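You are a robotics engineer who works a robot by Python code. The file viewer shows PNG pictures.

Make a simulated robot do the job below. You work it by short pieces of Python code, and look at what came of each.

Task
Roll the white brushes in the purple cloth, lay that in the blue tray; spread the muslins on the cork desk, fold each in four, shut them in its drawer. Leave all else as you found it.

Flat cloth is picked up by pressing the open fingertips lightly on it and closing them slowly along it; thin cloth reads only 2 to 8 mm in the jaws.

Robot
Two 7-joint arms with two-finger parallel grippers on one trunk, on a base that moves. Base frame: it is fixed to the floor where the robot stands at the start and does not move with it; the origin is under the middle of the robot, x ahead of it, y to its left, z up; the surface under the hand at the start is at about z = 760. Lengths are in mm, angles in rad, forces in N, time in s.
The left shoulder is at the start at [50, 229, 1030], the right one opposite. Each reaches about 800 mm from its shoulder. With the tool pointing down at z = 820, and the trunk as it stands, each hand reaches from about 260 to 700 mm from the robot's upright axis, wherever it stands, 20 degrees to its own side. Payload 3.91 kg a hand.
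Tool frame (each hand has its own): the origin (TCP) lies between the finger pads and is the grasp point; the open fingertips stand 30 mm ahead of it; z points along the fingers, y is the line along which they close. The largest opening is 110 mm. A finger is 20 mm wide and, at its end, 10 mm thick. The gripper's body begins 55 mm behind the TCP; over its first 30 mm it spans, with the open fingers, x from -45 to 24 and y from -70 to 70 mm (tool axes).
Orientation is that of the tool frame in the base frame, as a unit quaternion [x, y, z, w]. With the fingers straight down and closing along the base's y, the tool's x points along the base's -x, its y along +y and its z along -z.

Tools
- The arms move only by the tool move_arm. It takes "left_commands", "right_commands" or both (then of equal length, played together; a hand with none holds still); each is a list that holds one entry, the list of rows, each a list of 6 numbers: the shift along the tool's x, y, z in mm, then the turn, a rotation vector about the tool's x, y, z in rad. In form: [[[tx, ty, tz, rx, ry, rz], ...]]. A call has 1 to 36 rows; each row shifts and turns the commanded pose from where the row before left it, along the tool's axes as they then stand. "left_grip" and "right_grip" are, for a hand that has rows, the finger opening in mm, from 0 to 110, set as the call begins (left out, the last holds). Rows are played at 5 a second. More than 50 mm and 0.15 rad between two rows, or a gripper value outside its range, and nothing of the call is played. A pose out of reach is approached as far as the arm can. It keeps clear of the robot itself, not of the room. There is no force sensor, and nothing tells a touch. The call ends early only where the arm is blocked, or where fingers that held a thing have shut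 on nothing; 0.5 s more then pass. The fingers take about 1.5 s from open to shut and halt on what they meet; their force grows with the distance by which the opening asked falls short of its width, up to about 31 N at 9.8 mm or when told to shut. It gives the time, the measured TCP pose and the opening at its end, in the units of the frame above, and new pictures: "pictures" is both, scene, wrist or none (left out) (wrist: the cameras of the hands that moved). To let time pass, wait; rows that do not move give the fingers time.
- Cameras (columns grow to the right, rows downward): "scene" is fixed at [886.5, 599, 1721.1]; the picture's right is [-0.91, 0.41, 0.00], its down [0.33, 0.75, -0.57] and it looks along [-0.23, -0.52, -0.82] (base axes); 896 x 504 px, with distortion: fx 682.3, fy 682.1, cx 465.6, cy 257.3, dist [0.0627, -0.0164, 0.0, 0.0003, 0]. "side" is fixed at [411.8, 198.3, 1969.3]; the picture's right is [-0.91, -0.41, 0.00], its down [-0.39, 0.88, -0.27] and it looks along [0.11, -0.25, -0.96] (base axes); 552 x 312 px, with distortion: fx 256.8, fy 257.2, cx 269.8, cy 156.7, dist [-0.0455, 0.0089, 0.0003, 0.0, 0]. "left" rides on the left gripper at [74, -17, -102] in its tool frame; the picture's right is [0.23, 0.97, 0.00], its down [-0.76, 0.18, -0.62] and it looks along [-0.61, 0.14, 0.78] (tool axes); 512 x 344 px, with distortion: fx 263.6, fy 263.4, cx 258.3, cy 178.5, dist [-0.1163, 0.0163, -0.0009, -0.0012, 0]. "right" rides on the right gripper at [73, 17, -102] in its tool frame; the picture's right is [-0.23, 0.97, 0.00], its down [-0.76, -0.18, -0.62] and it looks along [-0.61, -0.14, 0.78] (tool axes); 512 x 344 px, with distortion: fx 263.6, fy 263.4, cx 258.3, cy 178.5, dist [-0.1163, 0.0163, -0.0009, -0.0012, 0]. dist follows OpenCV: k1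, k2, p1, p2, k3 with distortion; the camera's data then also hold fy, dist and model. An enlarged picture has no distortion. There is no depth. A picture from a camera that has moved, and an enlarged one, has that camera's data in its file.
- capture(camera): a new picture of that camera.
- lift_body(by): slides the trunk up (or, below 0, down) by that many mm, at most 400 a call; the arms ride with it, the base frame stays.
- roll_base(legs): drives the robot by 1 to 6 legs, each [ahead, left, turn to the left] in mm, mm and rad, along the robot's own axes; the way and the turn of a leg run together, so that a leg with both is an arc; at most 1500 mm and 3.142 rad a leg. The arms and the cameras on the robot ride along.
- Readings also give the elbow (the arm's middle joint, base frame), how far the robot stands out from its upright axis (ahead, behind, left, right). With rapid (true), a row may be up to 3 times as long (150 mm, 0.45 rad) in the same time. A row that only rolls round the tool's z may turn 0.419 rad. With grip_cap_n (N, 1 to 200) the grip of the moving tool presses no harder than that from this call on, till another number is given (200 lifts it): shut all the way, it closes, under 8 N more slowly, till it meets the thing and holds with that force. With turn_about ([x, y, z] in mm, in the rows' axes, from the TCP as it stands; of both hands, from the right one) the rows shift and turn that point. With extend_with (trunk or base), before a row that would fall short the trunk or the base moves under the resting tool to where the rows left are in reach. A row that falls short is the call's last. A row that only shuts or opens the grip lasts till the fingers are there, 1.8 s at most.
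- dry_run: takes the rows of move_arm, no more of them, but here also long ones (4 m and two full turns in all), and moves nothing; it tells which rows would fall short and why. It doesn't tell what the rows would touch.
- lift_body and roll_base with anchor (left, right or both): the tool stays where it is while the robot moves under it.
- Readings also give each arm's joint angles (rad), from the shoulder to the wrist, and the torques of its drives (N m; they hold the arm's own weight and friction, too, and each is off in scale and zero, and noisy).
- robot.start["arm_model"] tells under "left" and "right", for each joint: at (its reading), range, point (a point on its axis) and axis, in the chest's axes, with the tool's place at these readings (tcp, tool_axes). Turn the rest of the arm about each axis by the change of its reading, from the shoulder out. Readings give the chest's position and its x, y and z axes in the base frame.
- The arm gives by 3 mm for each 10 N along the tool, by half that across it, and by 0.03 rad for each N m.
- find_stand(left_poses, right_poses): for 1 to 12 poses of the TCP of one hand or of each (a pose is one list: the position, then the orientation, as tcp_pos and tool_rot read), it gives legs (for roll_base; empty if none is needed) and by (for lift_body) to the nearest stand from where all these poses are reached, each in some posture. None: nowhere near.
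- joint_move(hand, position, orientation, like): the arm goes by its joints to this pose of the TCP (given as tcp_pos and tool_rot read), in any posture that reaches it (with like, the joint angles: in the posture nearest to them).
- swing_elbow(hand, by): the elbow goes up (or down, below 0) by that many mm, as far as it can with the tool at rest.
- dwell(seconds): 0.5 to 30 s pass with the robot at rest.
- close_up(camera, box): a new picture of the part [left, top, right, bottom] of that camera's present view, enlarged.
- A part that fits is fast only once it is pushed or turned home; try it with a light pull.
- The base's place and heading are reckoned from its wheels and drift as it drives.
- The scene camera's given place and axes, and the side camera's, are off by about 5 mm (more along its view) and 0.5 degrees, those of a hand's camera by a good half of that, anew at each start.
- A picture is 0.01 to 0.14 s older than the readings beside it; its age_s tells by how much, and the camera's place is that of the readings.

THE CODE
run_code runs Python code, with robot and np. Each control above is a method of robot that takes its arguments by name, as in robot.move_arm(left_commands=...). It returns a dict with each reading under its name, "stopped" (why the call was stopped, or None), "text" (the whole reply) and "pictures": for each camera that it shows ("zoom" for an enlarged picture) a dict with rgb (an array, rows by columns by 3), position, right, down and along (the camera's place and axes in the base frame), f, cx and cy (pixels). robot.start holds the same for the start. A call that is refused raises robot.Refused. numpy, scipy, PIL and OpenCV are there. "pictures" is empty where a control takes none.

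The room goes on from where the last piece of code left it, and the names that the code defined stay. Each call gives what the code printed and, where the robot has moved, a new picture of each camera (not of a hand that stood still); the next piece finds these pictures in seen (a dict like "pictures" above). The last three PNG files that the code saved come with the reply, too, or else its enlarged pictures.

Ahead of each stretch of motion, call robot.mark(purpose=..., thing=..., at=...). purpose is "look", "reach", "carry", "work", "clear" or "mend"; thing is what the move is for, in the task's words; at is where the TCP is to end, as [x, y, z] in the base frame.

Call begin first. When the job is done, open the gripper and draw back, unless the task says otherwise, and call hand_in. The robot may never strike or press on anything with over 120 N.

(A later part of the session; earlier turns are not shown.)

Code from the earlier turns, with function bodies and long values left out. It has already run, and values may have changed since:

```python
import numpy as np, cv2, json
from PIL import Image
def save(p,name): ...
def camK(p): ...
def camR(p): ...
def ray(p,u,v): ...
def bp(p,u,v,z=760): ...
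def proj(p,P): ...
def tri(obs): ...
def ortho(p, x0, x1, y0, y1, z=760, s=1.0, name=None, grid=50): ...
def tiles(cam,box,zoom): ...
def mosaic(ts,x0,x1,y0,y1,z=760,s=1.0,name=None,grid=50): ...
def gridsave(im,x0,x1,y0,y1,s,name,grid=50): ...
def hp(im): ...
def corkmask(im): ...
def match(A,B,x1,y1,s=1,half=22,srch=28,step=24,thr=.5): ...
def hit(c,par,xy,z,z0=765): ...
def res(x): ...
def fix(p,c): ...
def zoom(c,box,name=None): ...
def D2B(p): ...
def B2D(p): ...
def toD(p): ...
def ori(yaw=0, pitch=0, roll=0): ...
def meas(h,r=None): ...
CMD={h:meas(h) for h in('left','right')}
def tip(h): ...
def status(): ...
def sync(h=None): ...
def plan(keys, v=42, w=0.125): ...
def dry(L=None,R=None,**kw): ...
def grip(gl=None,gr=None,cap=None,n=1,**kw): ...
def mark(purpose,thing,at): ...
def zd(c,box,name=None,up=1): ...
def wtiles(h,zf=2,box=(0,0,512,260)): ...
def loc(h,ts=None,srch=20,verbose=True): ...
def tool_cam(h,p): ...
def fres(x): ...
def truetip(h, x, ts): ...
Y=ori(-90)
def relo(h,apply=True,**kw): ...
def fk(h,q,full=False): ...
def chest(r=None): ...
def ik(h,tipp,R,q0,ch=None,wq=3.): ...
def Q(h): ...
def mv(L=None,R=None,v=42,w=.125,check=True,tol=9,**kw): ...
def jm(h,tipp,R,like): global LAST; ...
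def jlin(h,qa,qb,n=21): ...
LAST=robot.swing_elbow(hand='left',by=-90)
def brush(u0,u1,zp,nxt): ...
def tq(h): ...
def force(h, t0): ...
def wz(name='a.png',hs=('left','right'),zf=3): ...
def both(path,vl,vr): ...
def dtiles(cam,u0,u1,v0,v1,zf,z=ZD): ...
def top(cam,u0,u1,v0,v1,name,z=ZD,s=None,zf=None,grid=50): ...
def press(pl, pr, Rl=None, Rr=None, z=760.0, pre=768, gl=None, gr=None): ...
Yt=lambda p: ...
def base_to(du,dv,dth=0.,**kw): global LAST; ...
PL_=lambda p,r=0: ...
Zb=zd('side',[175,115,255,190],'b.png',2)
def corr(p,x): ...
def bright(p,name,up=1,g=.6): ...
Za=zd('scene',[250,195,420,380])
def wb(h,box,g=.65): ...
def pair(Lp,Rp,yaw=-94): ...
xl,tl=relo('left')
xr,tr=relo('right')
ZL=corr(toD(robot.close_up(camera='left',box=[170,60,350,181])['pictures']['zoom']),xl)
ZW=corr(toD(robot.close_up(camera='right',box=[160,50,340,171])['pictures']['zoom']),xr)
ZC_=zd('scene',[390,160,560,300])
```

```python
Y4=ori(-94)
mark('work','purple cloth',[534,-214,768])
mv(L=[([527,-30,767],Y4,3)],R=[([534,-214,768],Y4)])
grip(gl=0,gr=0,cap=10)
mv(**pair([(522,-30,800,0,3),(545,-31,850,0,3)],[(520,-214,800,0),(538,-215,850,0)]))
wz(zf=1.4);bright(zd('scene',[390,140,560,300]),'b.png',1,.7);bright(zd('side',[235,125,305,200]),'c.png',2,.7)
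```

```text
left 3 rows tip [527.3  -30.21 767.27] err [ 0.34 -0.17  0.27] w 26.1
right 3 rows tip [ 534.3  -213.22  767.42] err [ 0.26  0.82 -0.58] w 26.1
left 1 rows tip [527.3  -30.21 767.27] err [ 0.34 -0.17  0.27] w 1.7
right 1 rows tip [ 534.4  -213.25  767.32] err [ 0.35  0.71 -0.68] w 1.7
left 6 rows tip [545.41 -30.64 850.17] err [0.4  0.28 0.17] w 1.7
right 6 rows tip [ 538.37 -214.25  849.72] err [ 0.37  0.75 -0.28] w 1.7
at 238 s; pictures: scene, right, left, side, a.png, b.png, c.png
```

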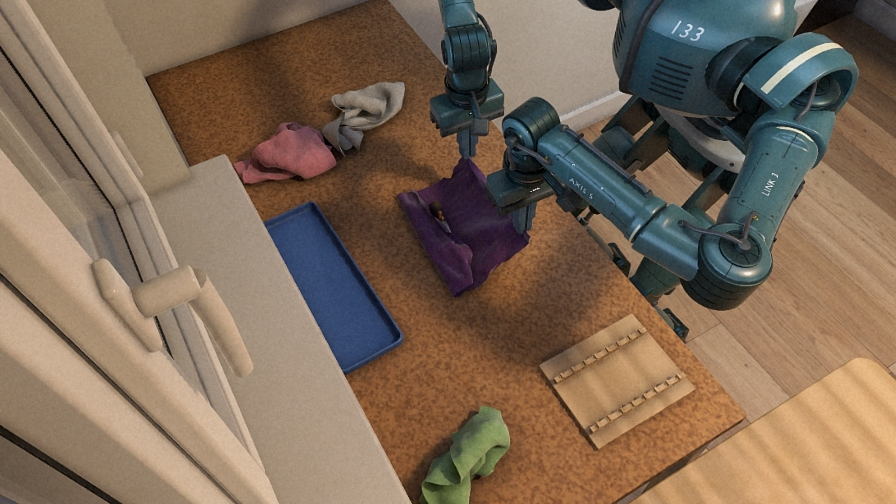

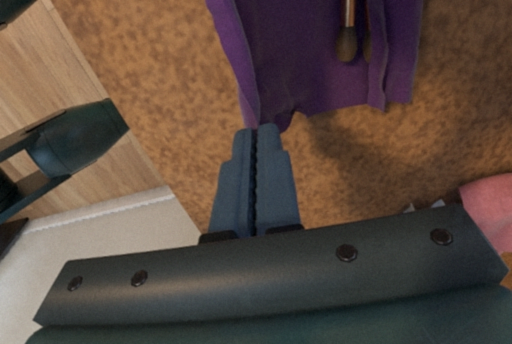

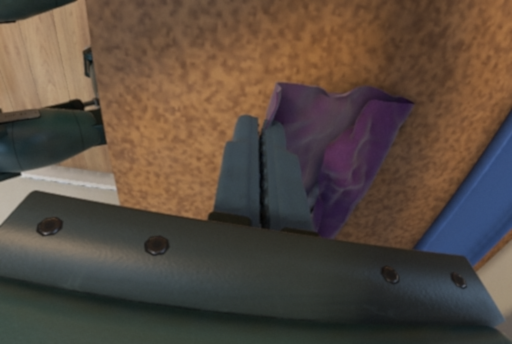

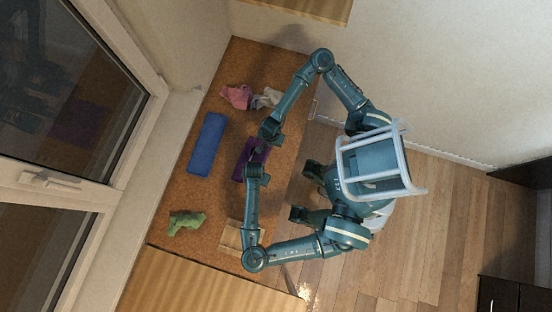

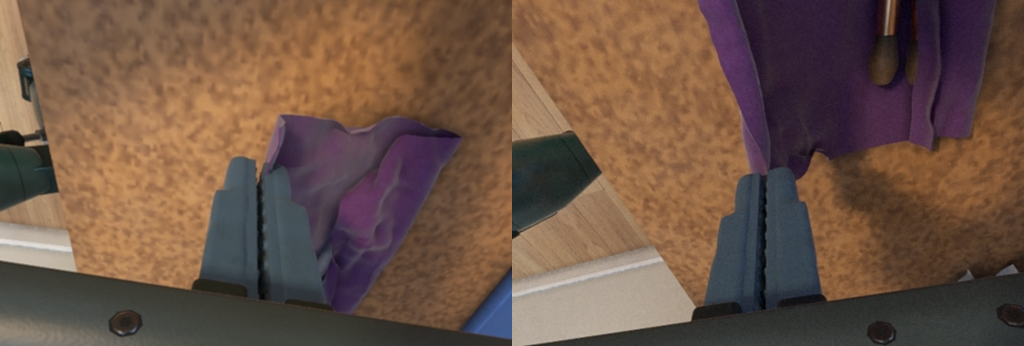

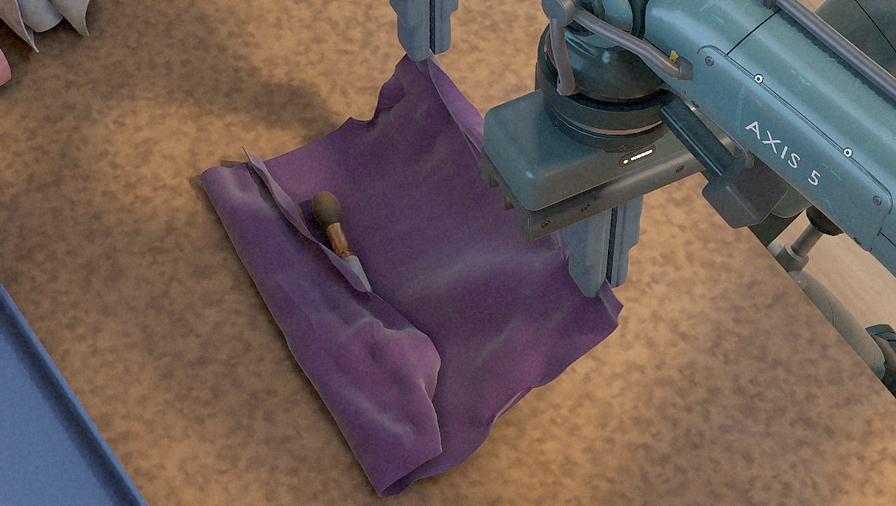

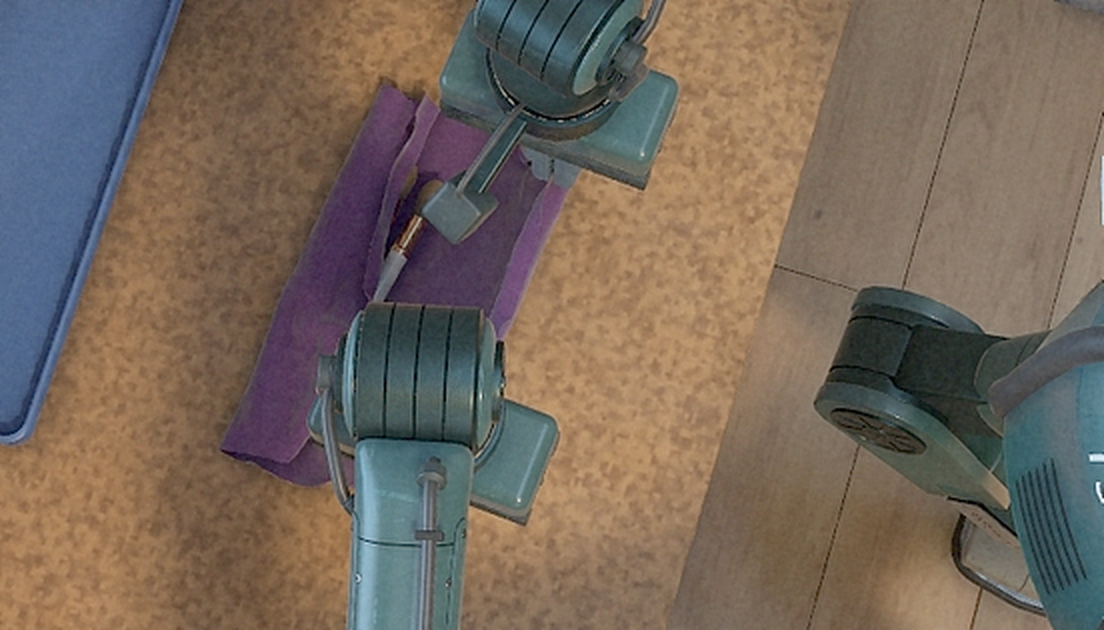

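```python
mark('work','purple cloth',[714,-228,771])
mv(**pair([(610,-36,872,0,3),(670,-41,858,-3,2),(710,-44,812,-6,3),(725,-45,772,-8,3)],[(595,-220,880,0),(658,-225,866,-3),(702,-228,815,-6),(718,-229,772,-8)]))
wz(zf=1.4);top('side',570,760,-290,30,'c.png',z=772,grid=20);
```

```text
left 11 rows tip [725.07 -45.09 771.45] err [-0.04 -0.21 -0.53] w 1.7
right 11 rows tip [ 718.25 -228.29  771.22] err [ 0.27  0.62 -0.78] w 1.7
at 240 s; pictures: scene, right, left, side, a.png, c.png
```

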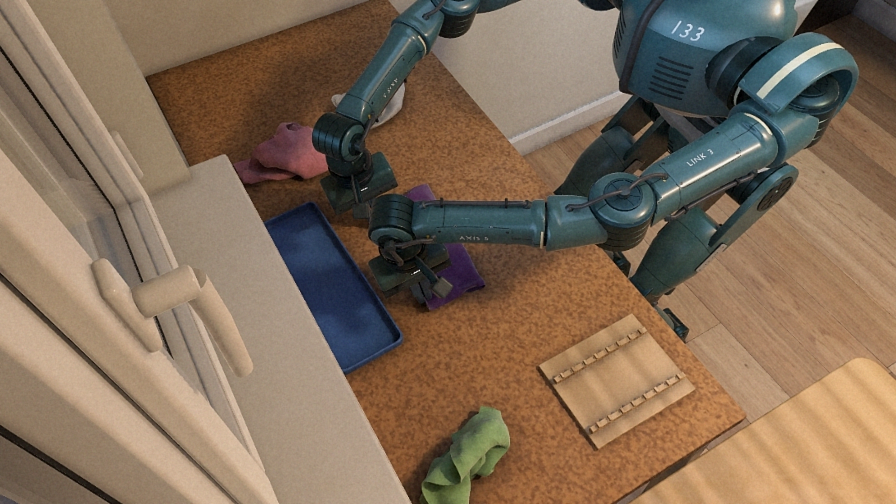

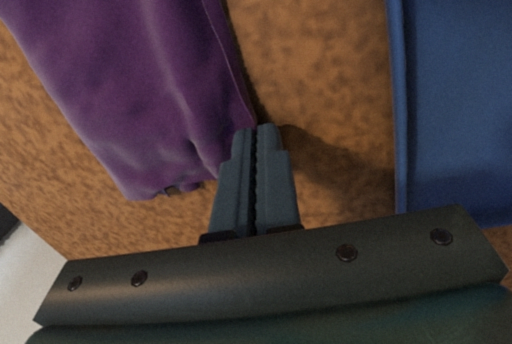

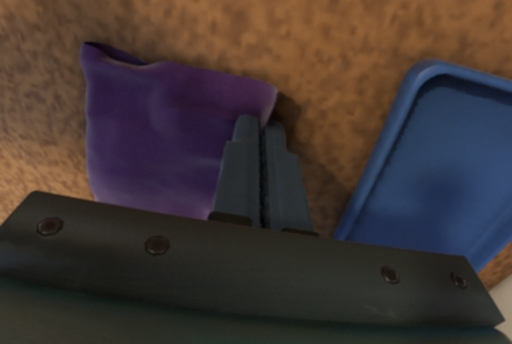

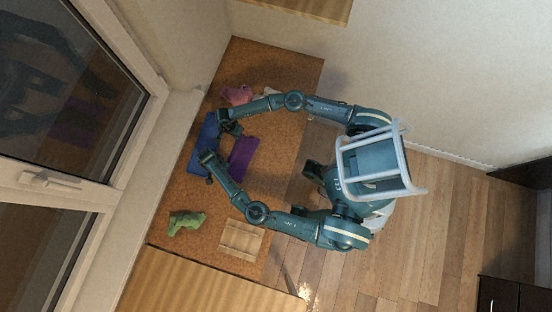

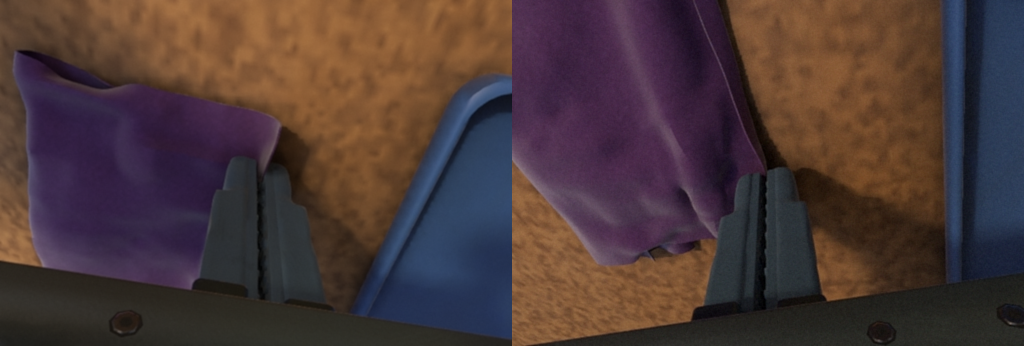

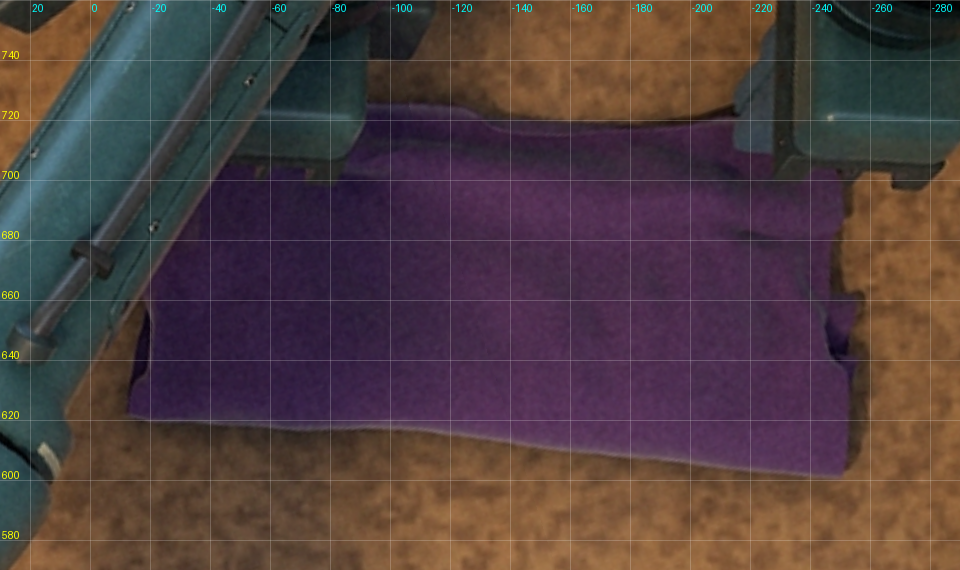

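```python
mv(**pair([(743,-46,771,-3,3)],[(733,-230,771,-4)]))
mark('clear','purple cloth',[750,-230,800])
mv(**pair([(748,-46,770,0,2),(760,-46,772,4,2),(758,-42,805,4,2)],[(738,-230,770,0),(752,-230,772,4),(750,-228,805,4)]),gl=20,gr=20)
mark('reach','purple cloth',[642,-152,805])
mv(L=[([700,70,860],Y)],R=[([690,-185,820],ori(-94)),][:0]+[([642,-152,808],ori(-94.5))],gl=40,gr=82)
xr,tr=relo('right')
top('side',570,780,-290,30,'c.png',z=772,grid=20);bright(zd('scene',[360,170,520,320]),'b.png',1,.7)
```

```text
left 3 rows tip [743.95 -46.36 770.92] err [ 1.04 -0.39 -0.09] w 1.7
right 3 rows tip [ 732.86 -229.25  770.5 ] err [-0.08  0.59 -0.5 ] w 1.7
left 6 rows tip [758.26 -42.02 804.95] err [ 0.27  0.05 -0.05] w 19.8
right 6 rows tip [ 750.3  -227.13  804.69] err [ 0.34  0.81 -0.3 ] w 19.8
left 4 rows tip [700.36  69.99 859.97] err [ 0.19  0.   -0.03] w 39.9
right 4 rows tip [ 642.33 -151.16  807.42] err [ 0.38  0.88 -0.58] w 82.2
right n 83 cam shift [-4.3   2.99 -0.89] rot mrad [-4.49  6.77  1.89] med 0.13 tip shift [-5.06  2.35 -0.41]
right true tip [ 641.86 -149.69  807.28] off [-5.07  0.35  0.98] was [-4.6  -1.12  1.12] rot [-4.98  6.96  2.04]
at 244 s; pictures: scene, right, left, side, c.png, b.png
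```

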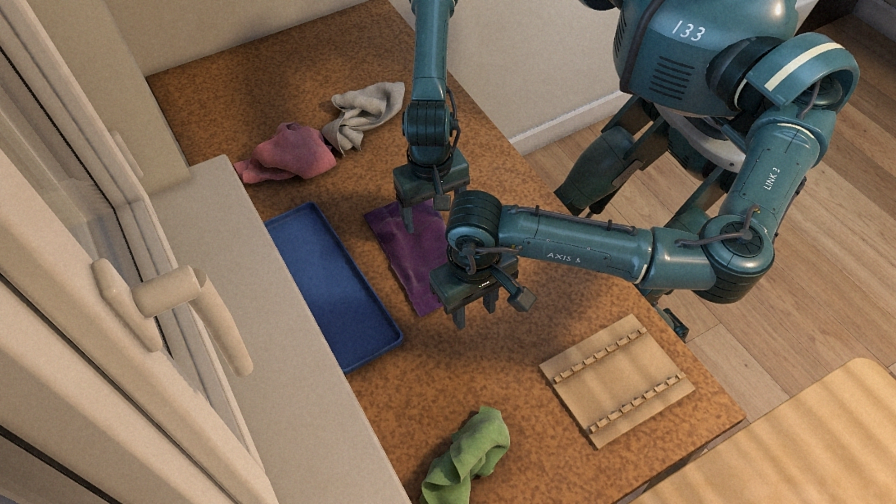

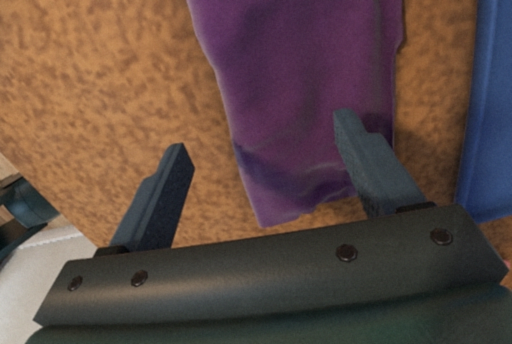

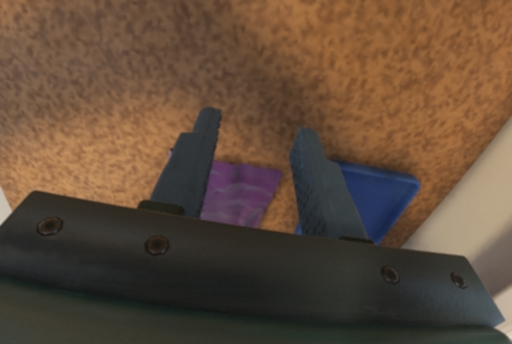

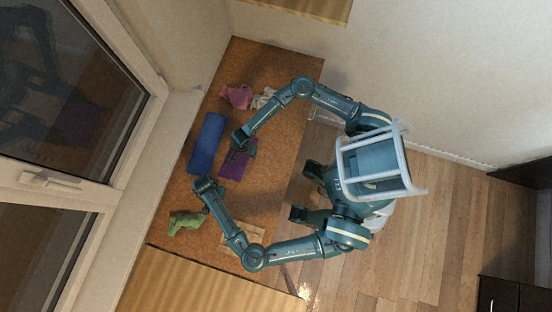

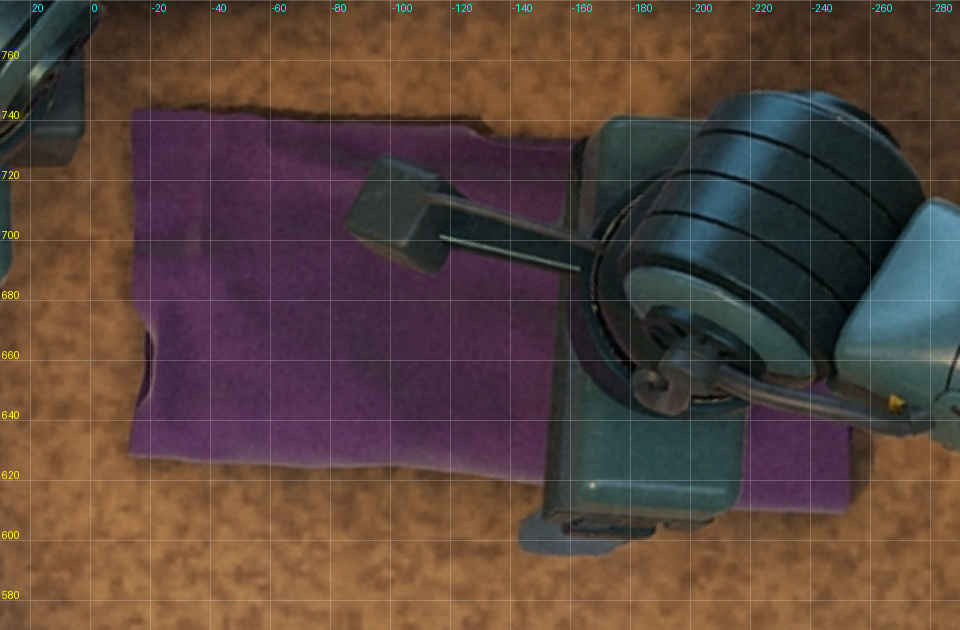

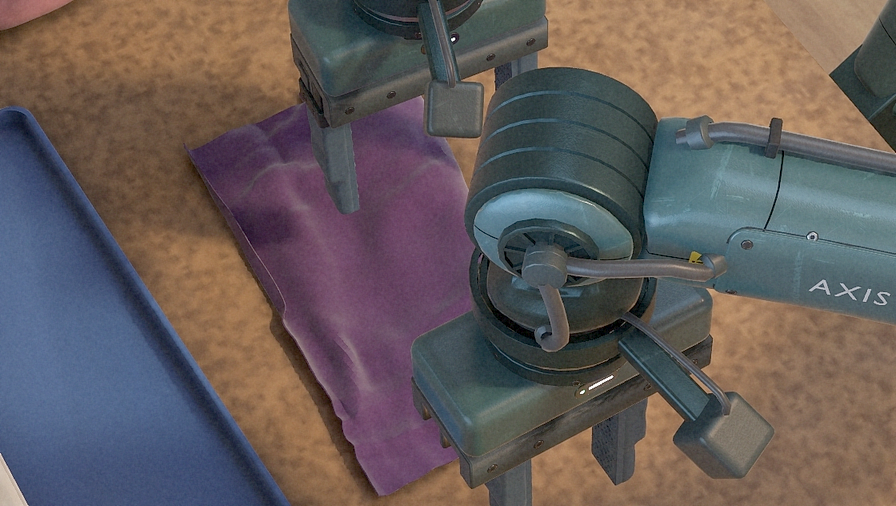

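```python
Y45=ori(-94.5)
mark('reach','purple cloth',[644,-151,765])
mv(R=[([644,-151,778],Y45,3),([644,-151,764.5],None,3)])
grip(gr=56,cap=12)
grip(gr=42,cap=7)
Image.fromarray(wb('right',[60,0,460,269])).save('a.png');bright(zd('scene',[360,170,520,320]),'b.png',1,.7)
```

```text
right 6 rows tip [ 644.51 -149.85  764.38] err [ 0.6   1.14 -0.12] w 82.2
right 1 rows tip [ 644.51 -149.85  764.08] err [ 0.6   1.14 -0.42] w 56.1
right 1 rows tip [ 644.65 -149.91  764.28] err [ 0.7   1.13 -0.22] w 47.5
at 249 s; pictures: scene, right, side, a.png, b.png
```

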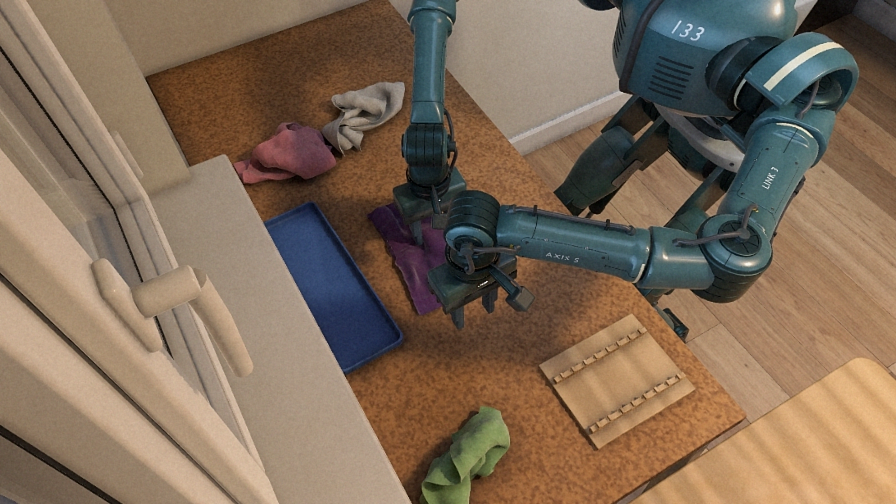

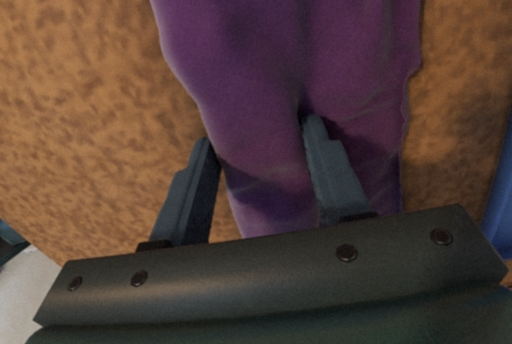

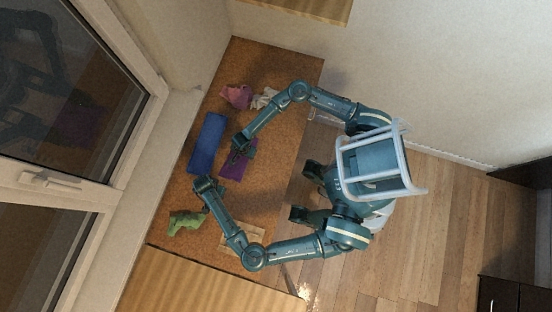

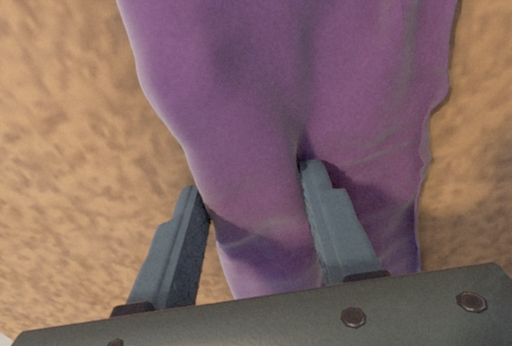

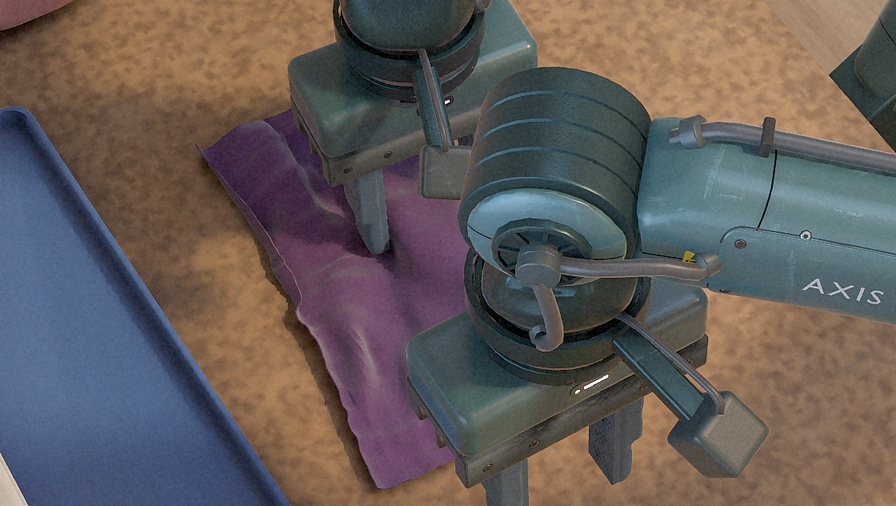

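```python
mark('carry','purple cloth',[680,-175,850])
mv(R=[([648,-152,790],Y45,4),([680,-175,850],ori(-90,2),5)],v=25)
Za=zd('scene',[350,150,500,300]);bright(Za,'b.png',1,.7);Zb=zd('side',[205,115,285,190]);bright(Zb,'c.png',2,.7)
Image.fromarray(np.hstack([wb('left',[170,110,370,245]),wb('right',[60,0,460,269])])).save('a.png')
```

```text
STOPPED time_s: 251.2
left_tcp_pos: [685.7, 143.5, 887.3]
left_tool_rot: [0.666, 0.746, 0.001, 0.001]
left_gripper_width: 39.9
left_joint angles: [1.611, 0.572, -1.482, 1.264, 1.567, -1.684, -0.859]
left_joint torques: [15.36, -0.35, 6.1, 0.11, 0.02, -0.02, 0.01]
left_elbow: [426.9, 295.0, 1043.1]
right_tcp_pos: [699.9, -95.8, 878.6]
right_tool_rot: [0.667, 0.745, 0.012, 0.009]
right_gripper_width: 42.9
right_joint angles: [1.873, 0.14, -1.977, 1.127, -1.161, 1.368, -0.695]
right_joint torques: [18.51, 2.39, 7.67, -1.77, 0.04, 0.04, -0.26]
right_elbow: [514.9, -332.9, 1114.9]
right joints allow a turn about the tool's z of: [3.84, -2.269]
trunk travel left (down, up): [-250.0, 253.0]
robot x, y, heading: [145.7, -114.4, 0.094]
stands out: [620.0, 300.0, 450.0, 320.0]
chest position: [144.0, -114.0, 1030.0]
chest axes: [[0.9954, 0.0955, 0.0], [-0.0955, 0.9954, 0.0], [0.0, 0.0, 1.0]]
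stopped in row 9 (right hand): the held thing left the tool; the commanded pose is now the measured one
Traceback (most recent call last):
  File "code88", line 3, in <module>
    mv(R=[([648,-152,790],Y45,4),([680,-175,850],ori(-90,2),5)],v=25)
    ~~^^^^^^^^^^^^^^^^^^^^^^^^^^^^^^^^^^^^^^^^^^^^^^^^^^^^^^^^^^^^^^^
  File "code16", line 11, in mv
    _mv(L,R,v=v,w=w,**kw)
    ~~~^^^^^^^^^^^^^^^^^^
  File "code10", line 77, in mv
    print('STOPPED',LAST['text']);sync();raise RuntimeError('stopped')
                                         ^^^^^^^^^^^^^^^^^^^^^^^^^^^^^
RuntimeError: stopped
at 251 s; pictures: scene, right, side
```

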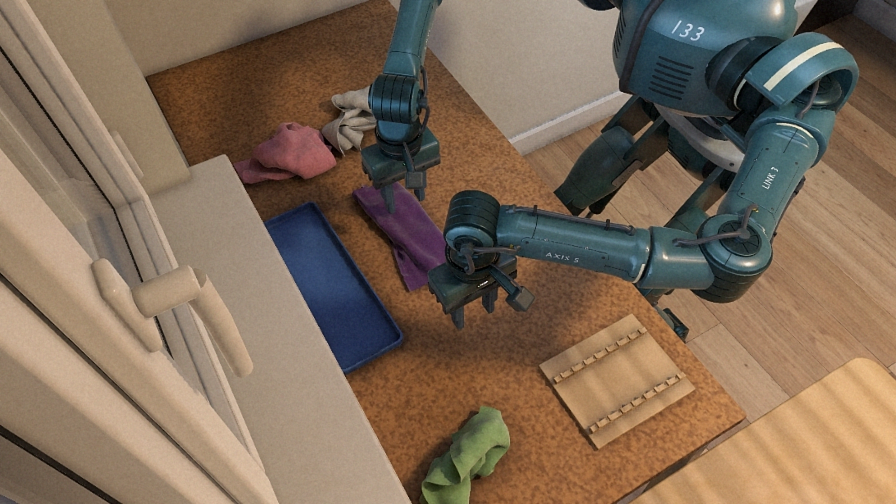

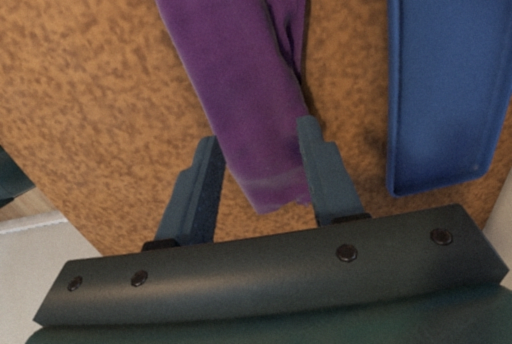

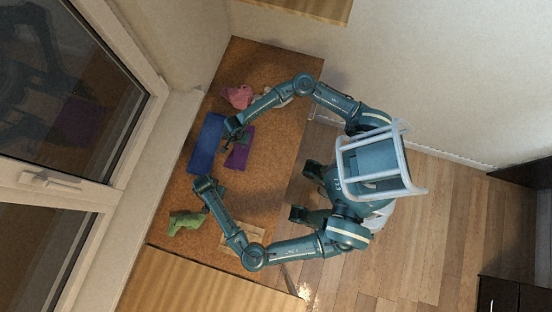

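```python
xr,tr=relo('right');xl,tl=relo('left')
Za=zd('scene',[340,165,480,305]);bright(Za,'b.png',1,.7);top('side',590,780,-320,0,'c.png',z=772,grid=20);
Image.fromarray(np.hstack([wb('left',[180,110,340,218]),wb('right',[130,0,450,215])])).save('a.png')
```

```text
right n 277 cam shift [-3.88  2.85 -0.47] rot mrad [-2.48  5.79  2.92] med 0.1 tip shift [-4.44  2.48 -0.21]
right true tip [ 681.11 -173.86  849.79] off [-4.34  0.48  1.17] was [-5.07  0.35  0.98] rot [-2.98  5.94  3.06]
left n 356 cam shift [ 0.45 -0.05 -1.77] rot mrad [ 5.98  3.49 14.61] med 0.07 tip shift [ 1.05  1.02 -2.27]
left true tip [696.27  71.07 859.31] off [-1.35  6.12  2.01] was [2.85 4.93 2.27] rot [ 6.29  2.09 12.3 ]
at 251 s; pictures: b.png, c.png, a.png
```

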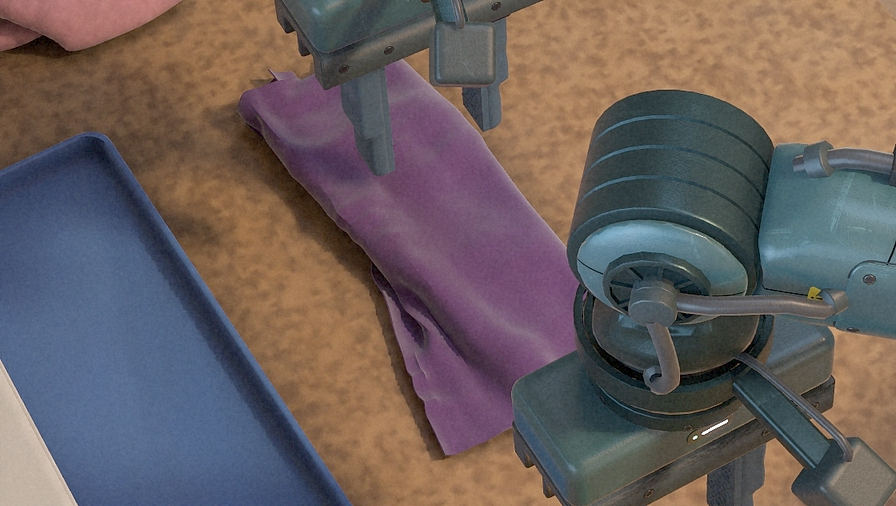

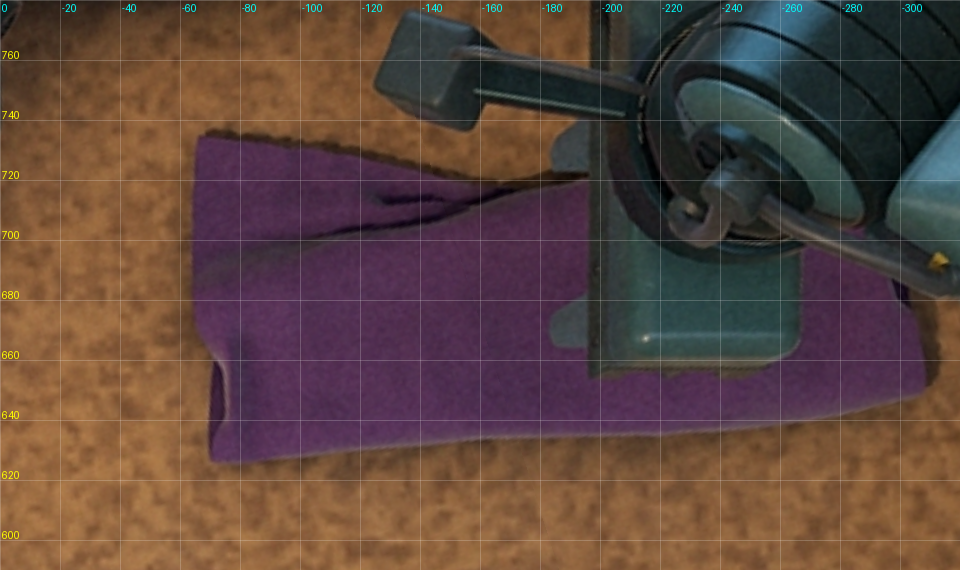

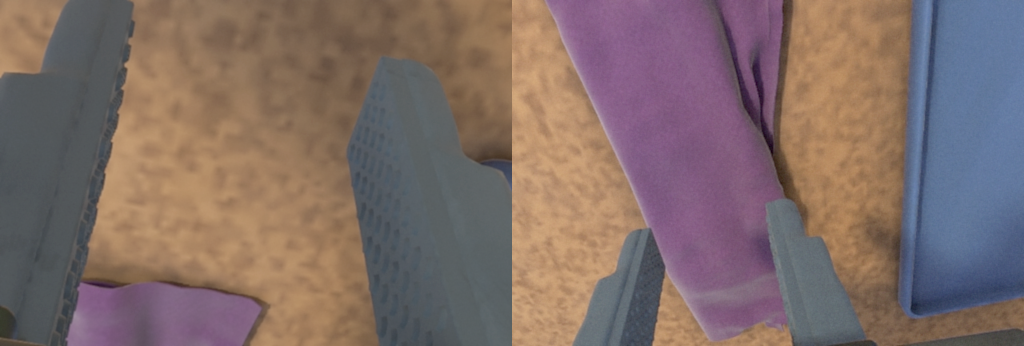

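```python
YL=ori(-86,0,-18);YR=ori(-86,0,18)
mark('work','purple cloth',[678,-230,777])
mv(L=[([675,-120,830],YL),([668,-145,792],None,2)],R=[([680,-228,830],YR),([678,-230,795],)],gl=0,gr=0,cap=12)
Z={'left':783.,'right':785.};P={'left':[668,-145],'right':[678,-230]};ok={h:False for h in Z}
for i in range(8):
    mv(L=[([*P['left'],Z['left']],)],R=[([*P['right'],Z['right']],)],quiet=True)
    e={h:(meas(h)[0]-CMD[h][0])[2] for h in Z};print(Z,e)
    for h in Z:
        ok[h]=e[h]>.7
        if not ok[h]:Z[h]-=2
    if all(ok.values()):break
bright(zd('scene',[340,165,500,305]),'b.png',1,.7)
Image.fromarray(np.hstack([wb('left',[100,0,420,215]),wb('right',[100,0,420,215])])).save('a.png')
```

```text
left 8 rows tip [ 667.94 -145.27  792.68] err [-0.03 -0.24  0.67] w 0.0
right 8 rows tip [ 677.89 -230.13  794.84] err [-0.11 -0.13 -0.16] w 1.3
{'left': 783.0, 'right': 785.0} {'left': np.float64(0.2742290200718571), 'right': np.float64(0.540214871297394)}
{'left': 781.0, 'right': 783.0} {'left': np.float64(0.07422902007192533), 'right': np.float64(0.14021487129741672)}
{'left': 779.0, 'right': 781.0} {'left': np.float64(0.2742290200718571), 'right': np.float64(0.040214871297393984)}
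{'left': 777.0, 'right': 779.0} {'left': np.float64(0.6742290200719481), 'right': np.float64(0.14021487129741672)}
{'left': 775.0, 'right': 777.0} {'left': np.float64(0.6742290200719481), 'right': np.float64(1.4402148712973712)}
{'left': 773.0, 'right': 777.0} {'left': np.float64(2.274229020071857), 'right': np.float64(1.540214871297394)}
at 257 s; pictures: scene, right, left, side, b.png, a.png
```

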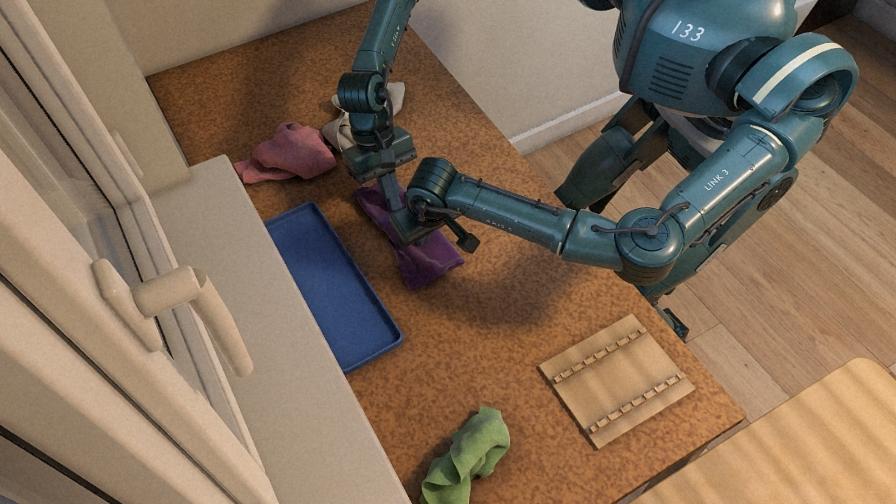

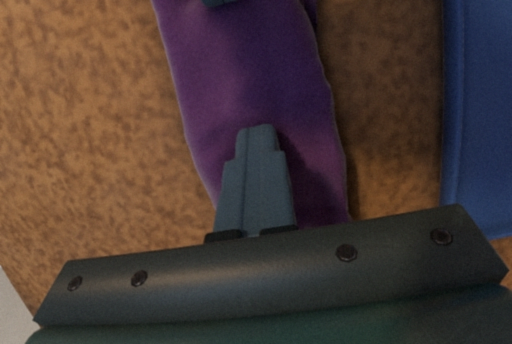

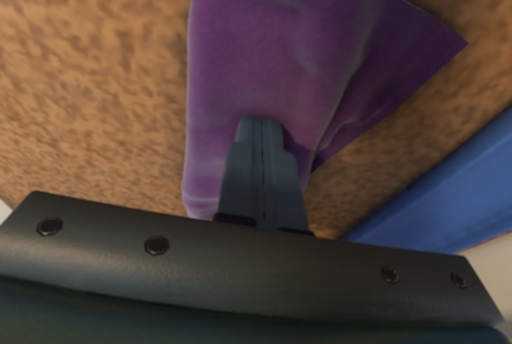

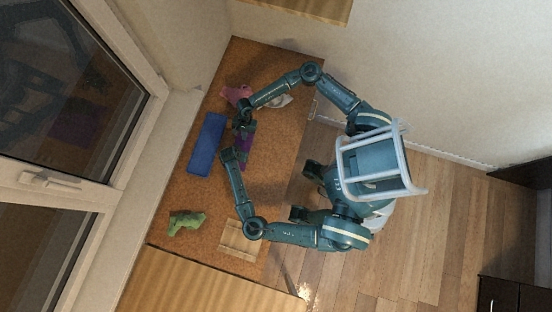

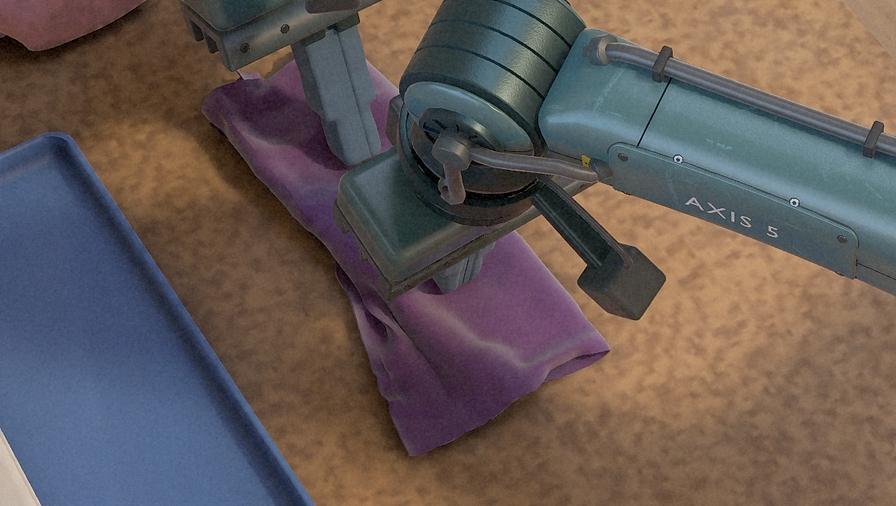

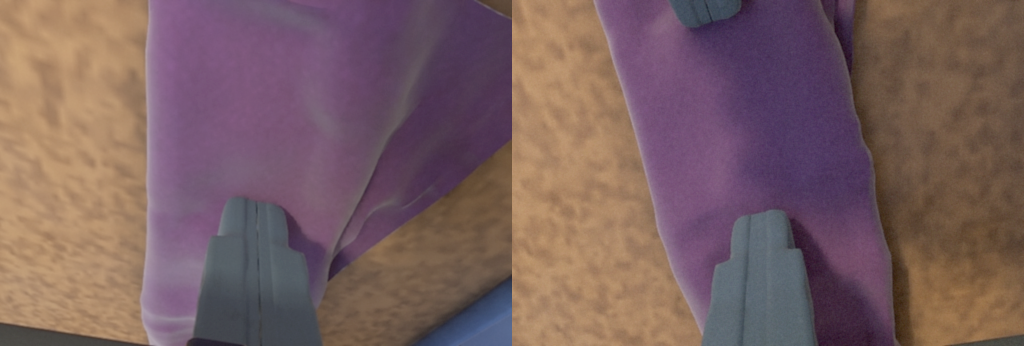

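```python
mark('work','purple cloth',[613,-234,777])
for k in(1,2,3):
    d=21*k
    mv(L=[([668-d,-145-.07*d,774.],None,3)],R=[([678-d,-230-.07*d,777.2],)])
    if (meas('left')[0]-CMD['left'][0])[2]<.3 and (meas('right')[0]-CMD['right'][0])[2]<.3:break
bright(zd('scene',[350,165,510,305]),'b.png',1,.7);top('side',560,780,-330,0,'c.png',z=772,grid=20);
Image.fromarray(np.hstack([wb('left',[100,0,420,215]),wb('right',[100,0,420,215])])).save('a.png')
```

```text
left 3 rows tip [ 647.51 -146.39  775.4 ] err [0.41 0.15 1.37] w 0.0
right 3 rows tip [ 657.78 -231.75  777.21] err [ 0.79 -0.19  0.04] w 0.0
left 3 rows tip [ 626.09 -148.18  775.8 ] err [ 0.07 -0.17  1.77] w 0.0
right 3 rows tip [ 636.21 -232.72  778.44] err [0.13 0.23 1.24] w 0.0
left 3 rows tip [ 605.18 -149.73  775.7 ] err [ 0.17 -0.24  1.67] w 0.0
right 3 rows tip [ 615.6  -234.3   778.74] err [0.52 0.12 1.54] w 0.0
at 260 s; pictures: scene, right, left, side, b.png, c.png, a.png
```

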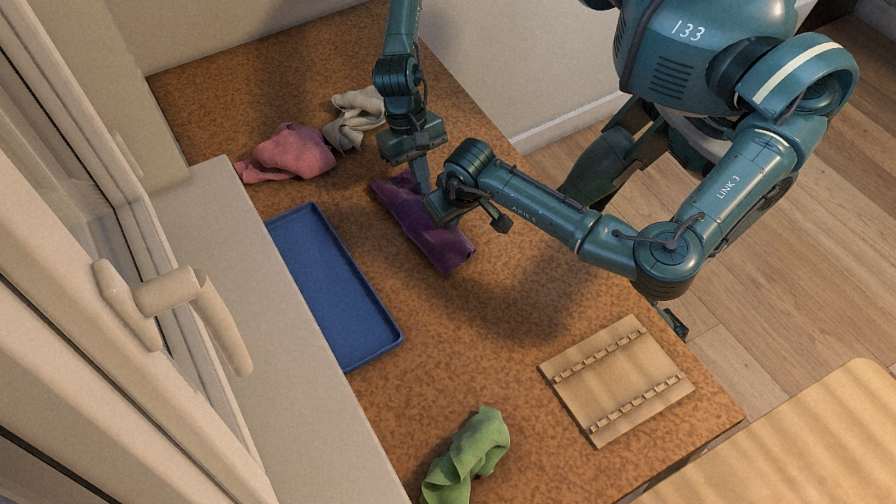

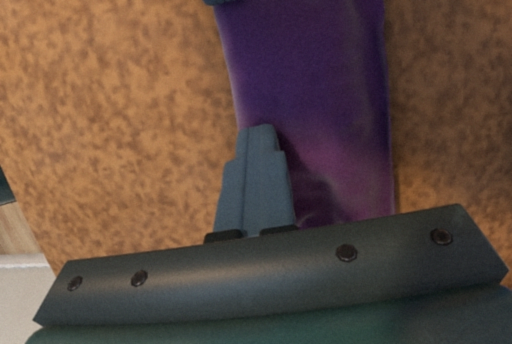

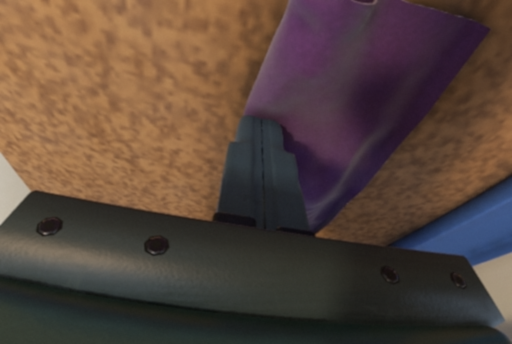

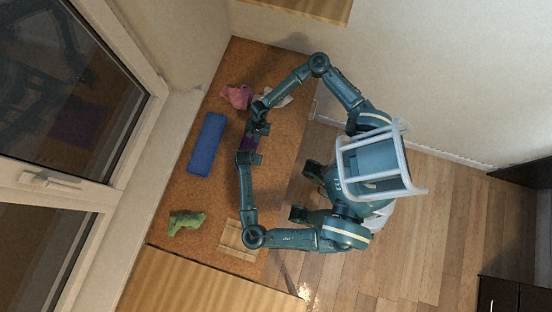

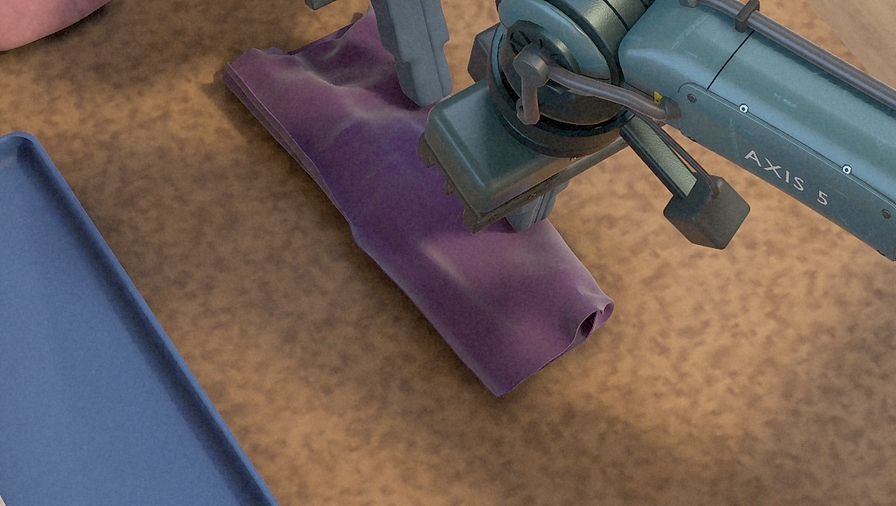

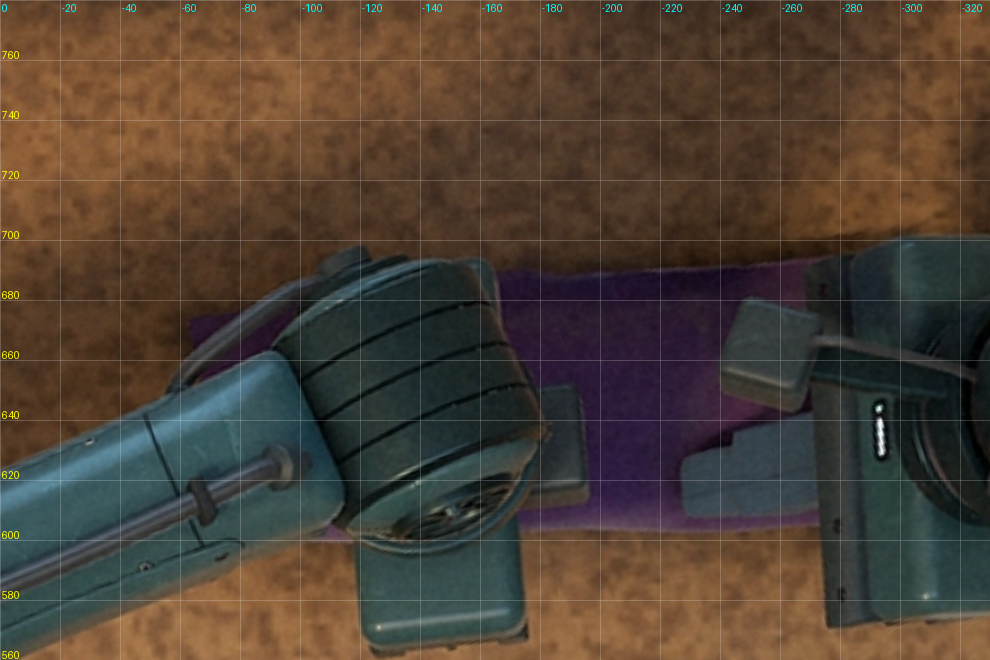

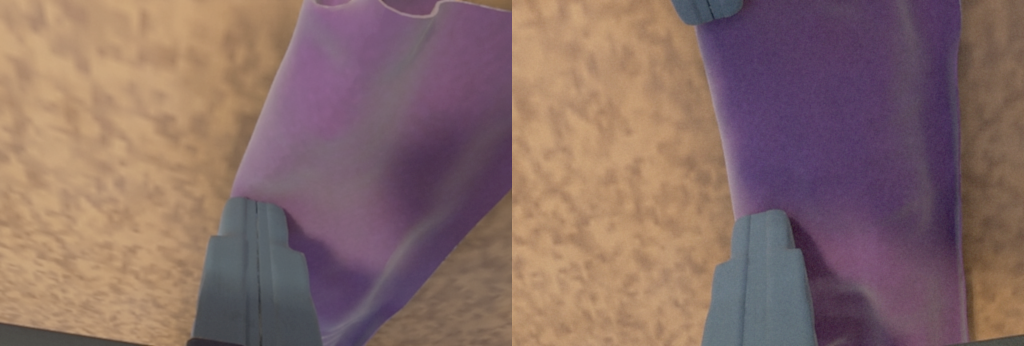

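```python
import inspect
print(status())
```

```text
left tip [ 605.18 -149.73  775.7 ] meas-cmd [ 0.17 -0.24  1.67] rot err mrad [-2.51  0.07  1.68] w 0.0 elb [478. 184. 975.]
   q [1.38, 0.36, -1.46, 1.55, 1.51, -1.31, -0.32] tq [12.37, 0.03, 5.32, 1.17, 0.2, 0.02, 0.03]
right tip [ 615.6  -234.3   778.74] meas-cmd [0.52 0.12 1.54] rot err mrad [-0.3  -2.37 -1.54] w 0.0 elb [ 436. -525. 1070.]
   q [1.75, 0.61, -1.96, 1.62, -1.22, 1.03, -0.78] tq [15.16, 1.21, 7.87, -0.07, 0.1, 0.28, -0.33]
t 260.3 stopped None chest [ 129.81 -129.23 1030.  ]
None
at 260 s; pictures: none, as the robot has not moved
```

```python
top('side',480,800,-380,20,'a.png');top('scene',480,800,-380,20,'b.png');wz('c.png',zf=1.3)
```

```text
at 260 s; pictures: a.png, b.png, c.png
```

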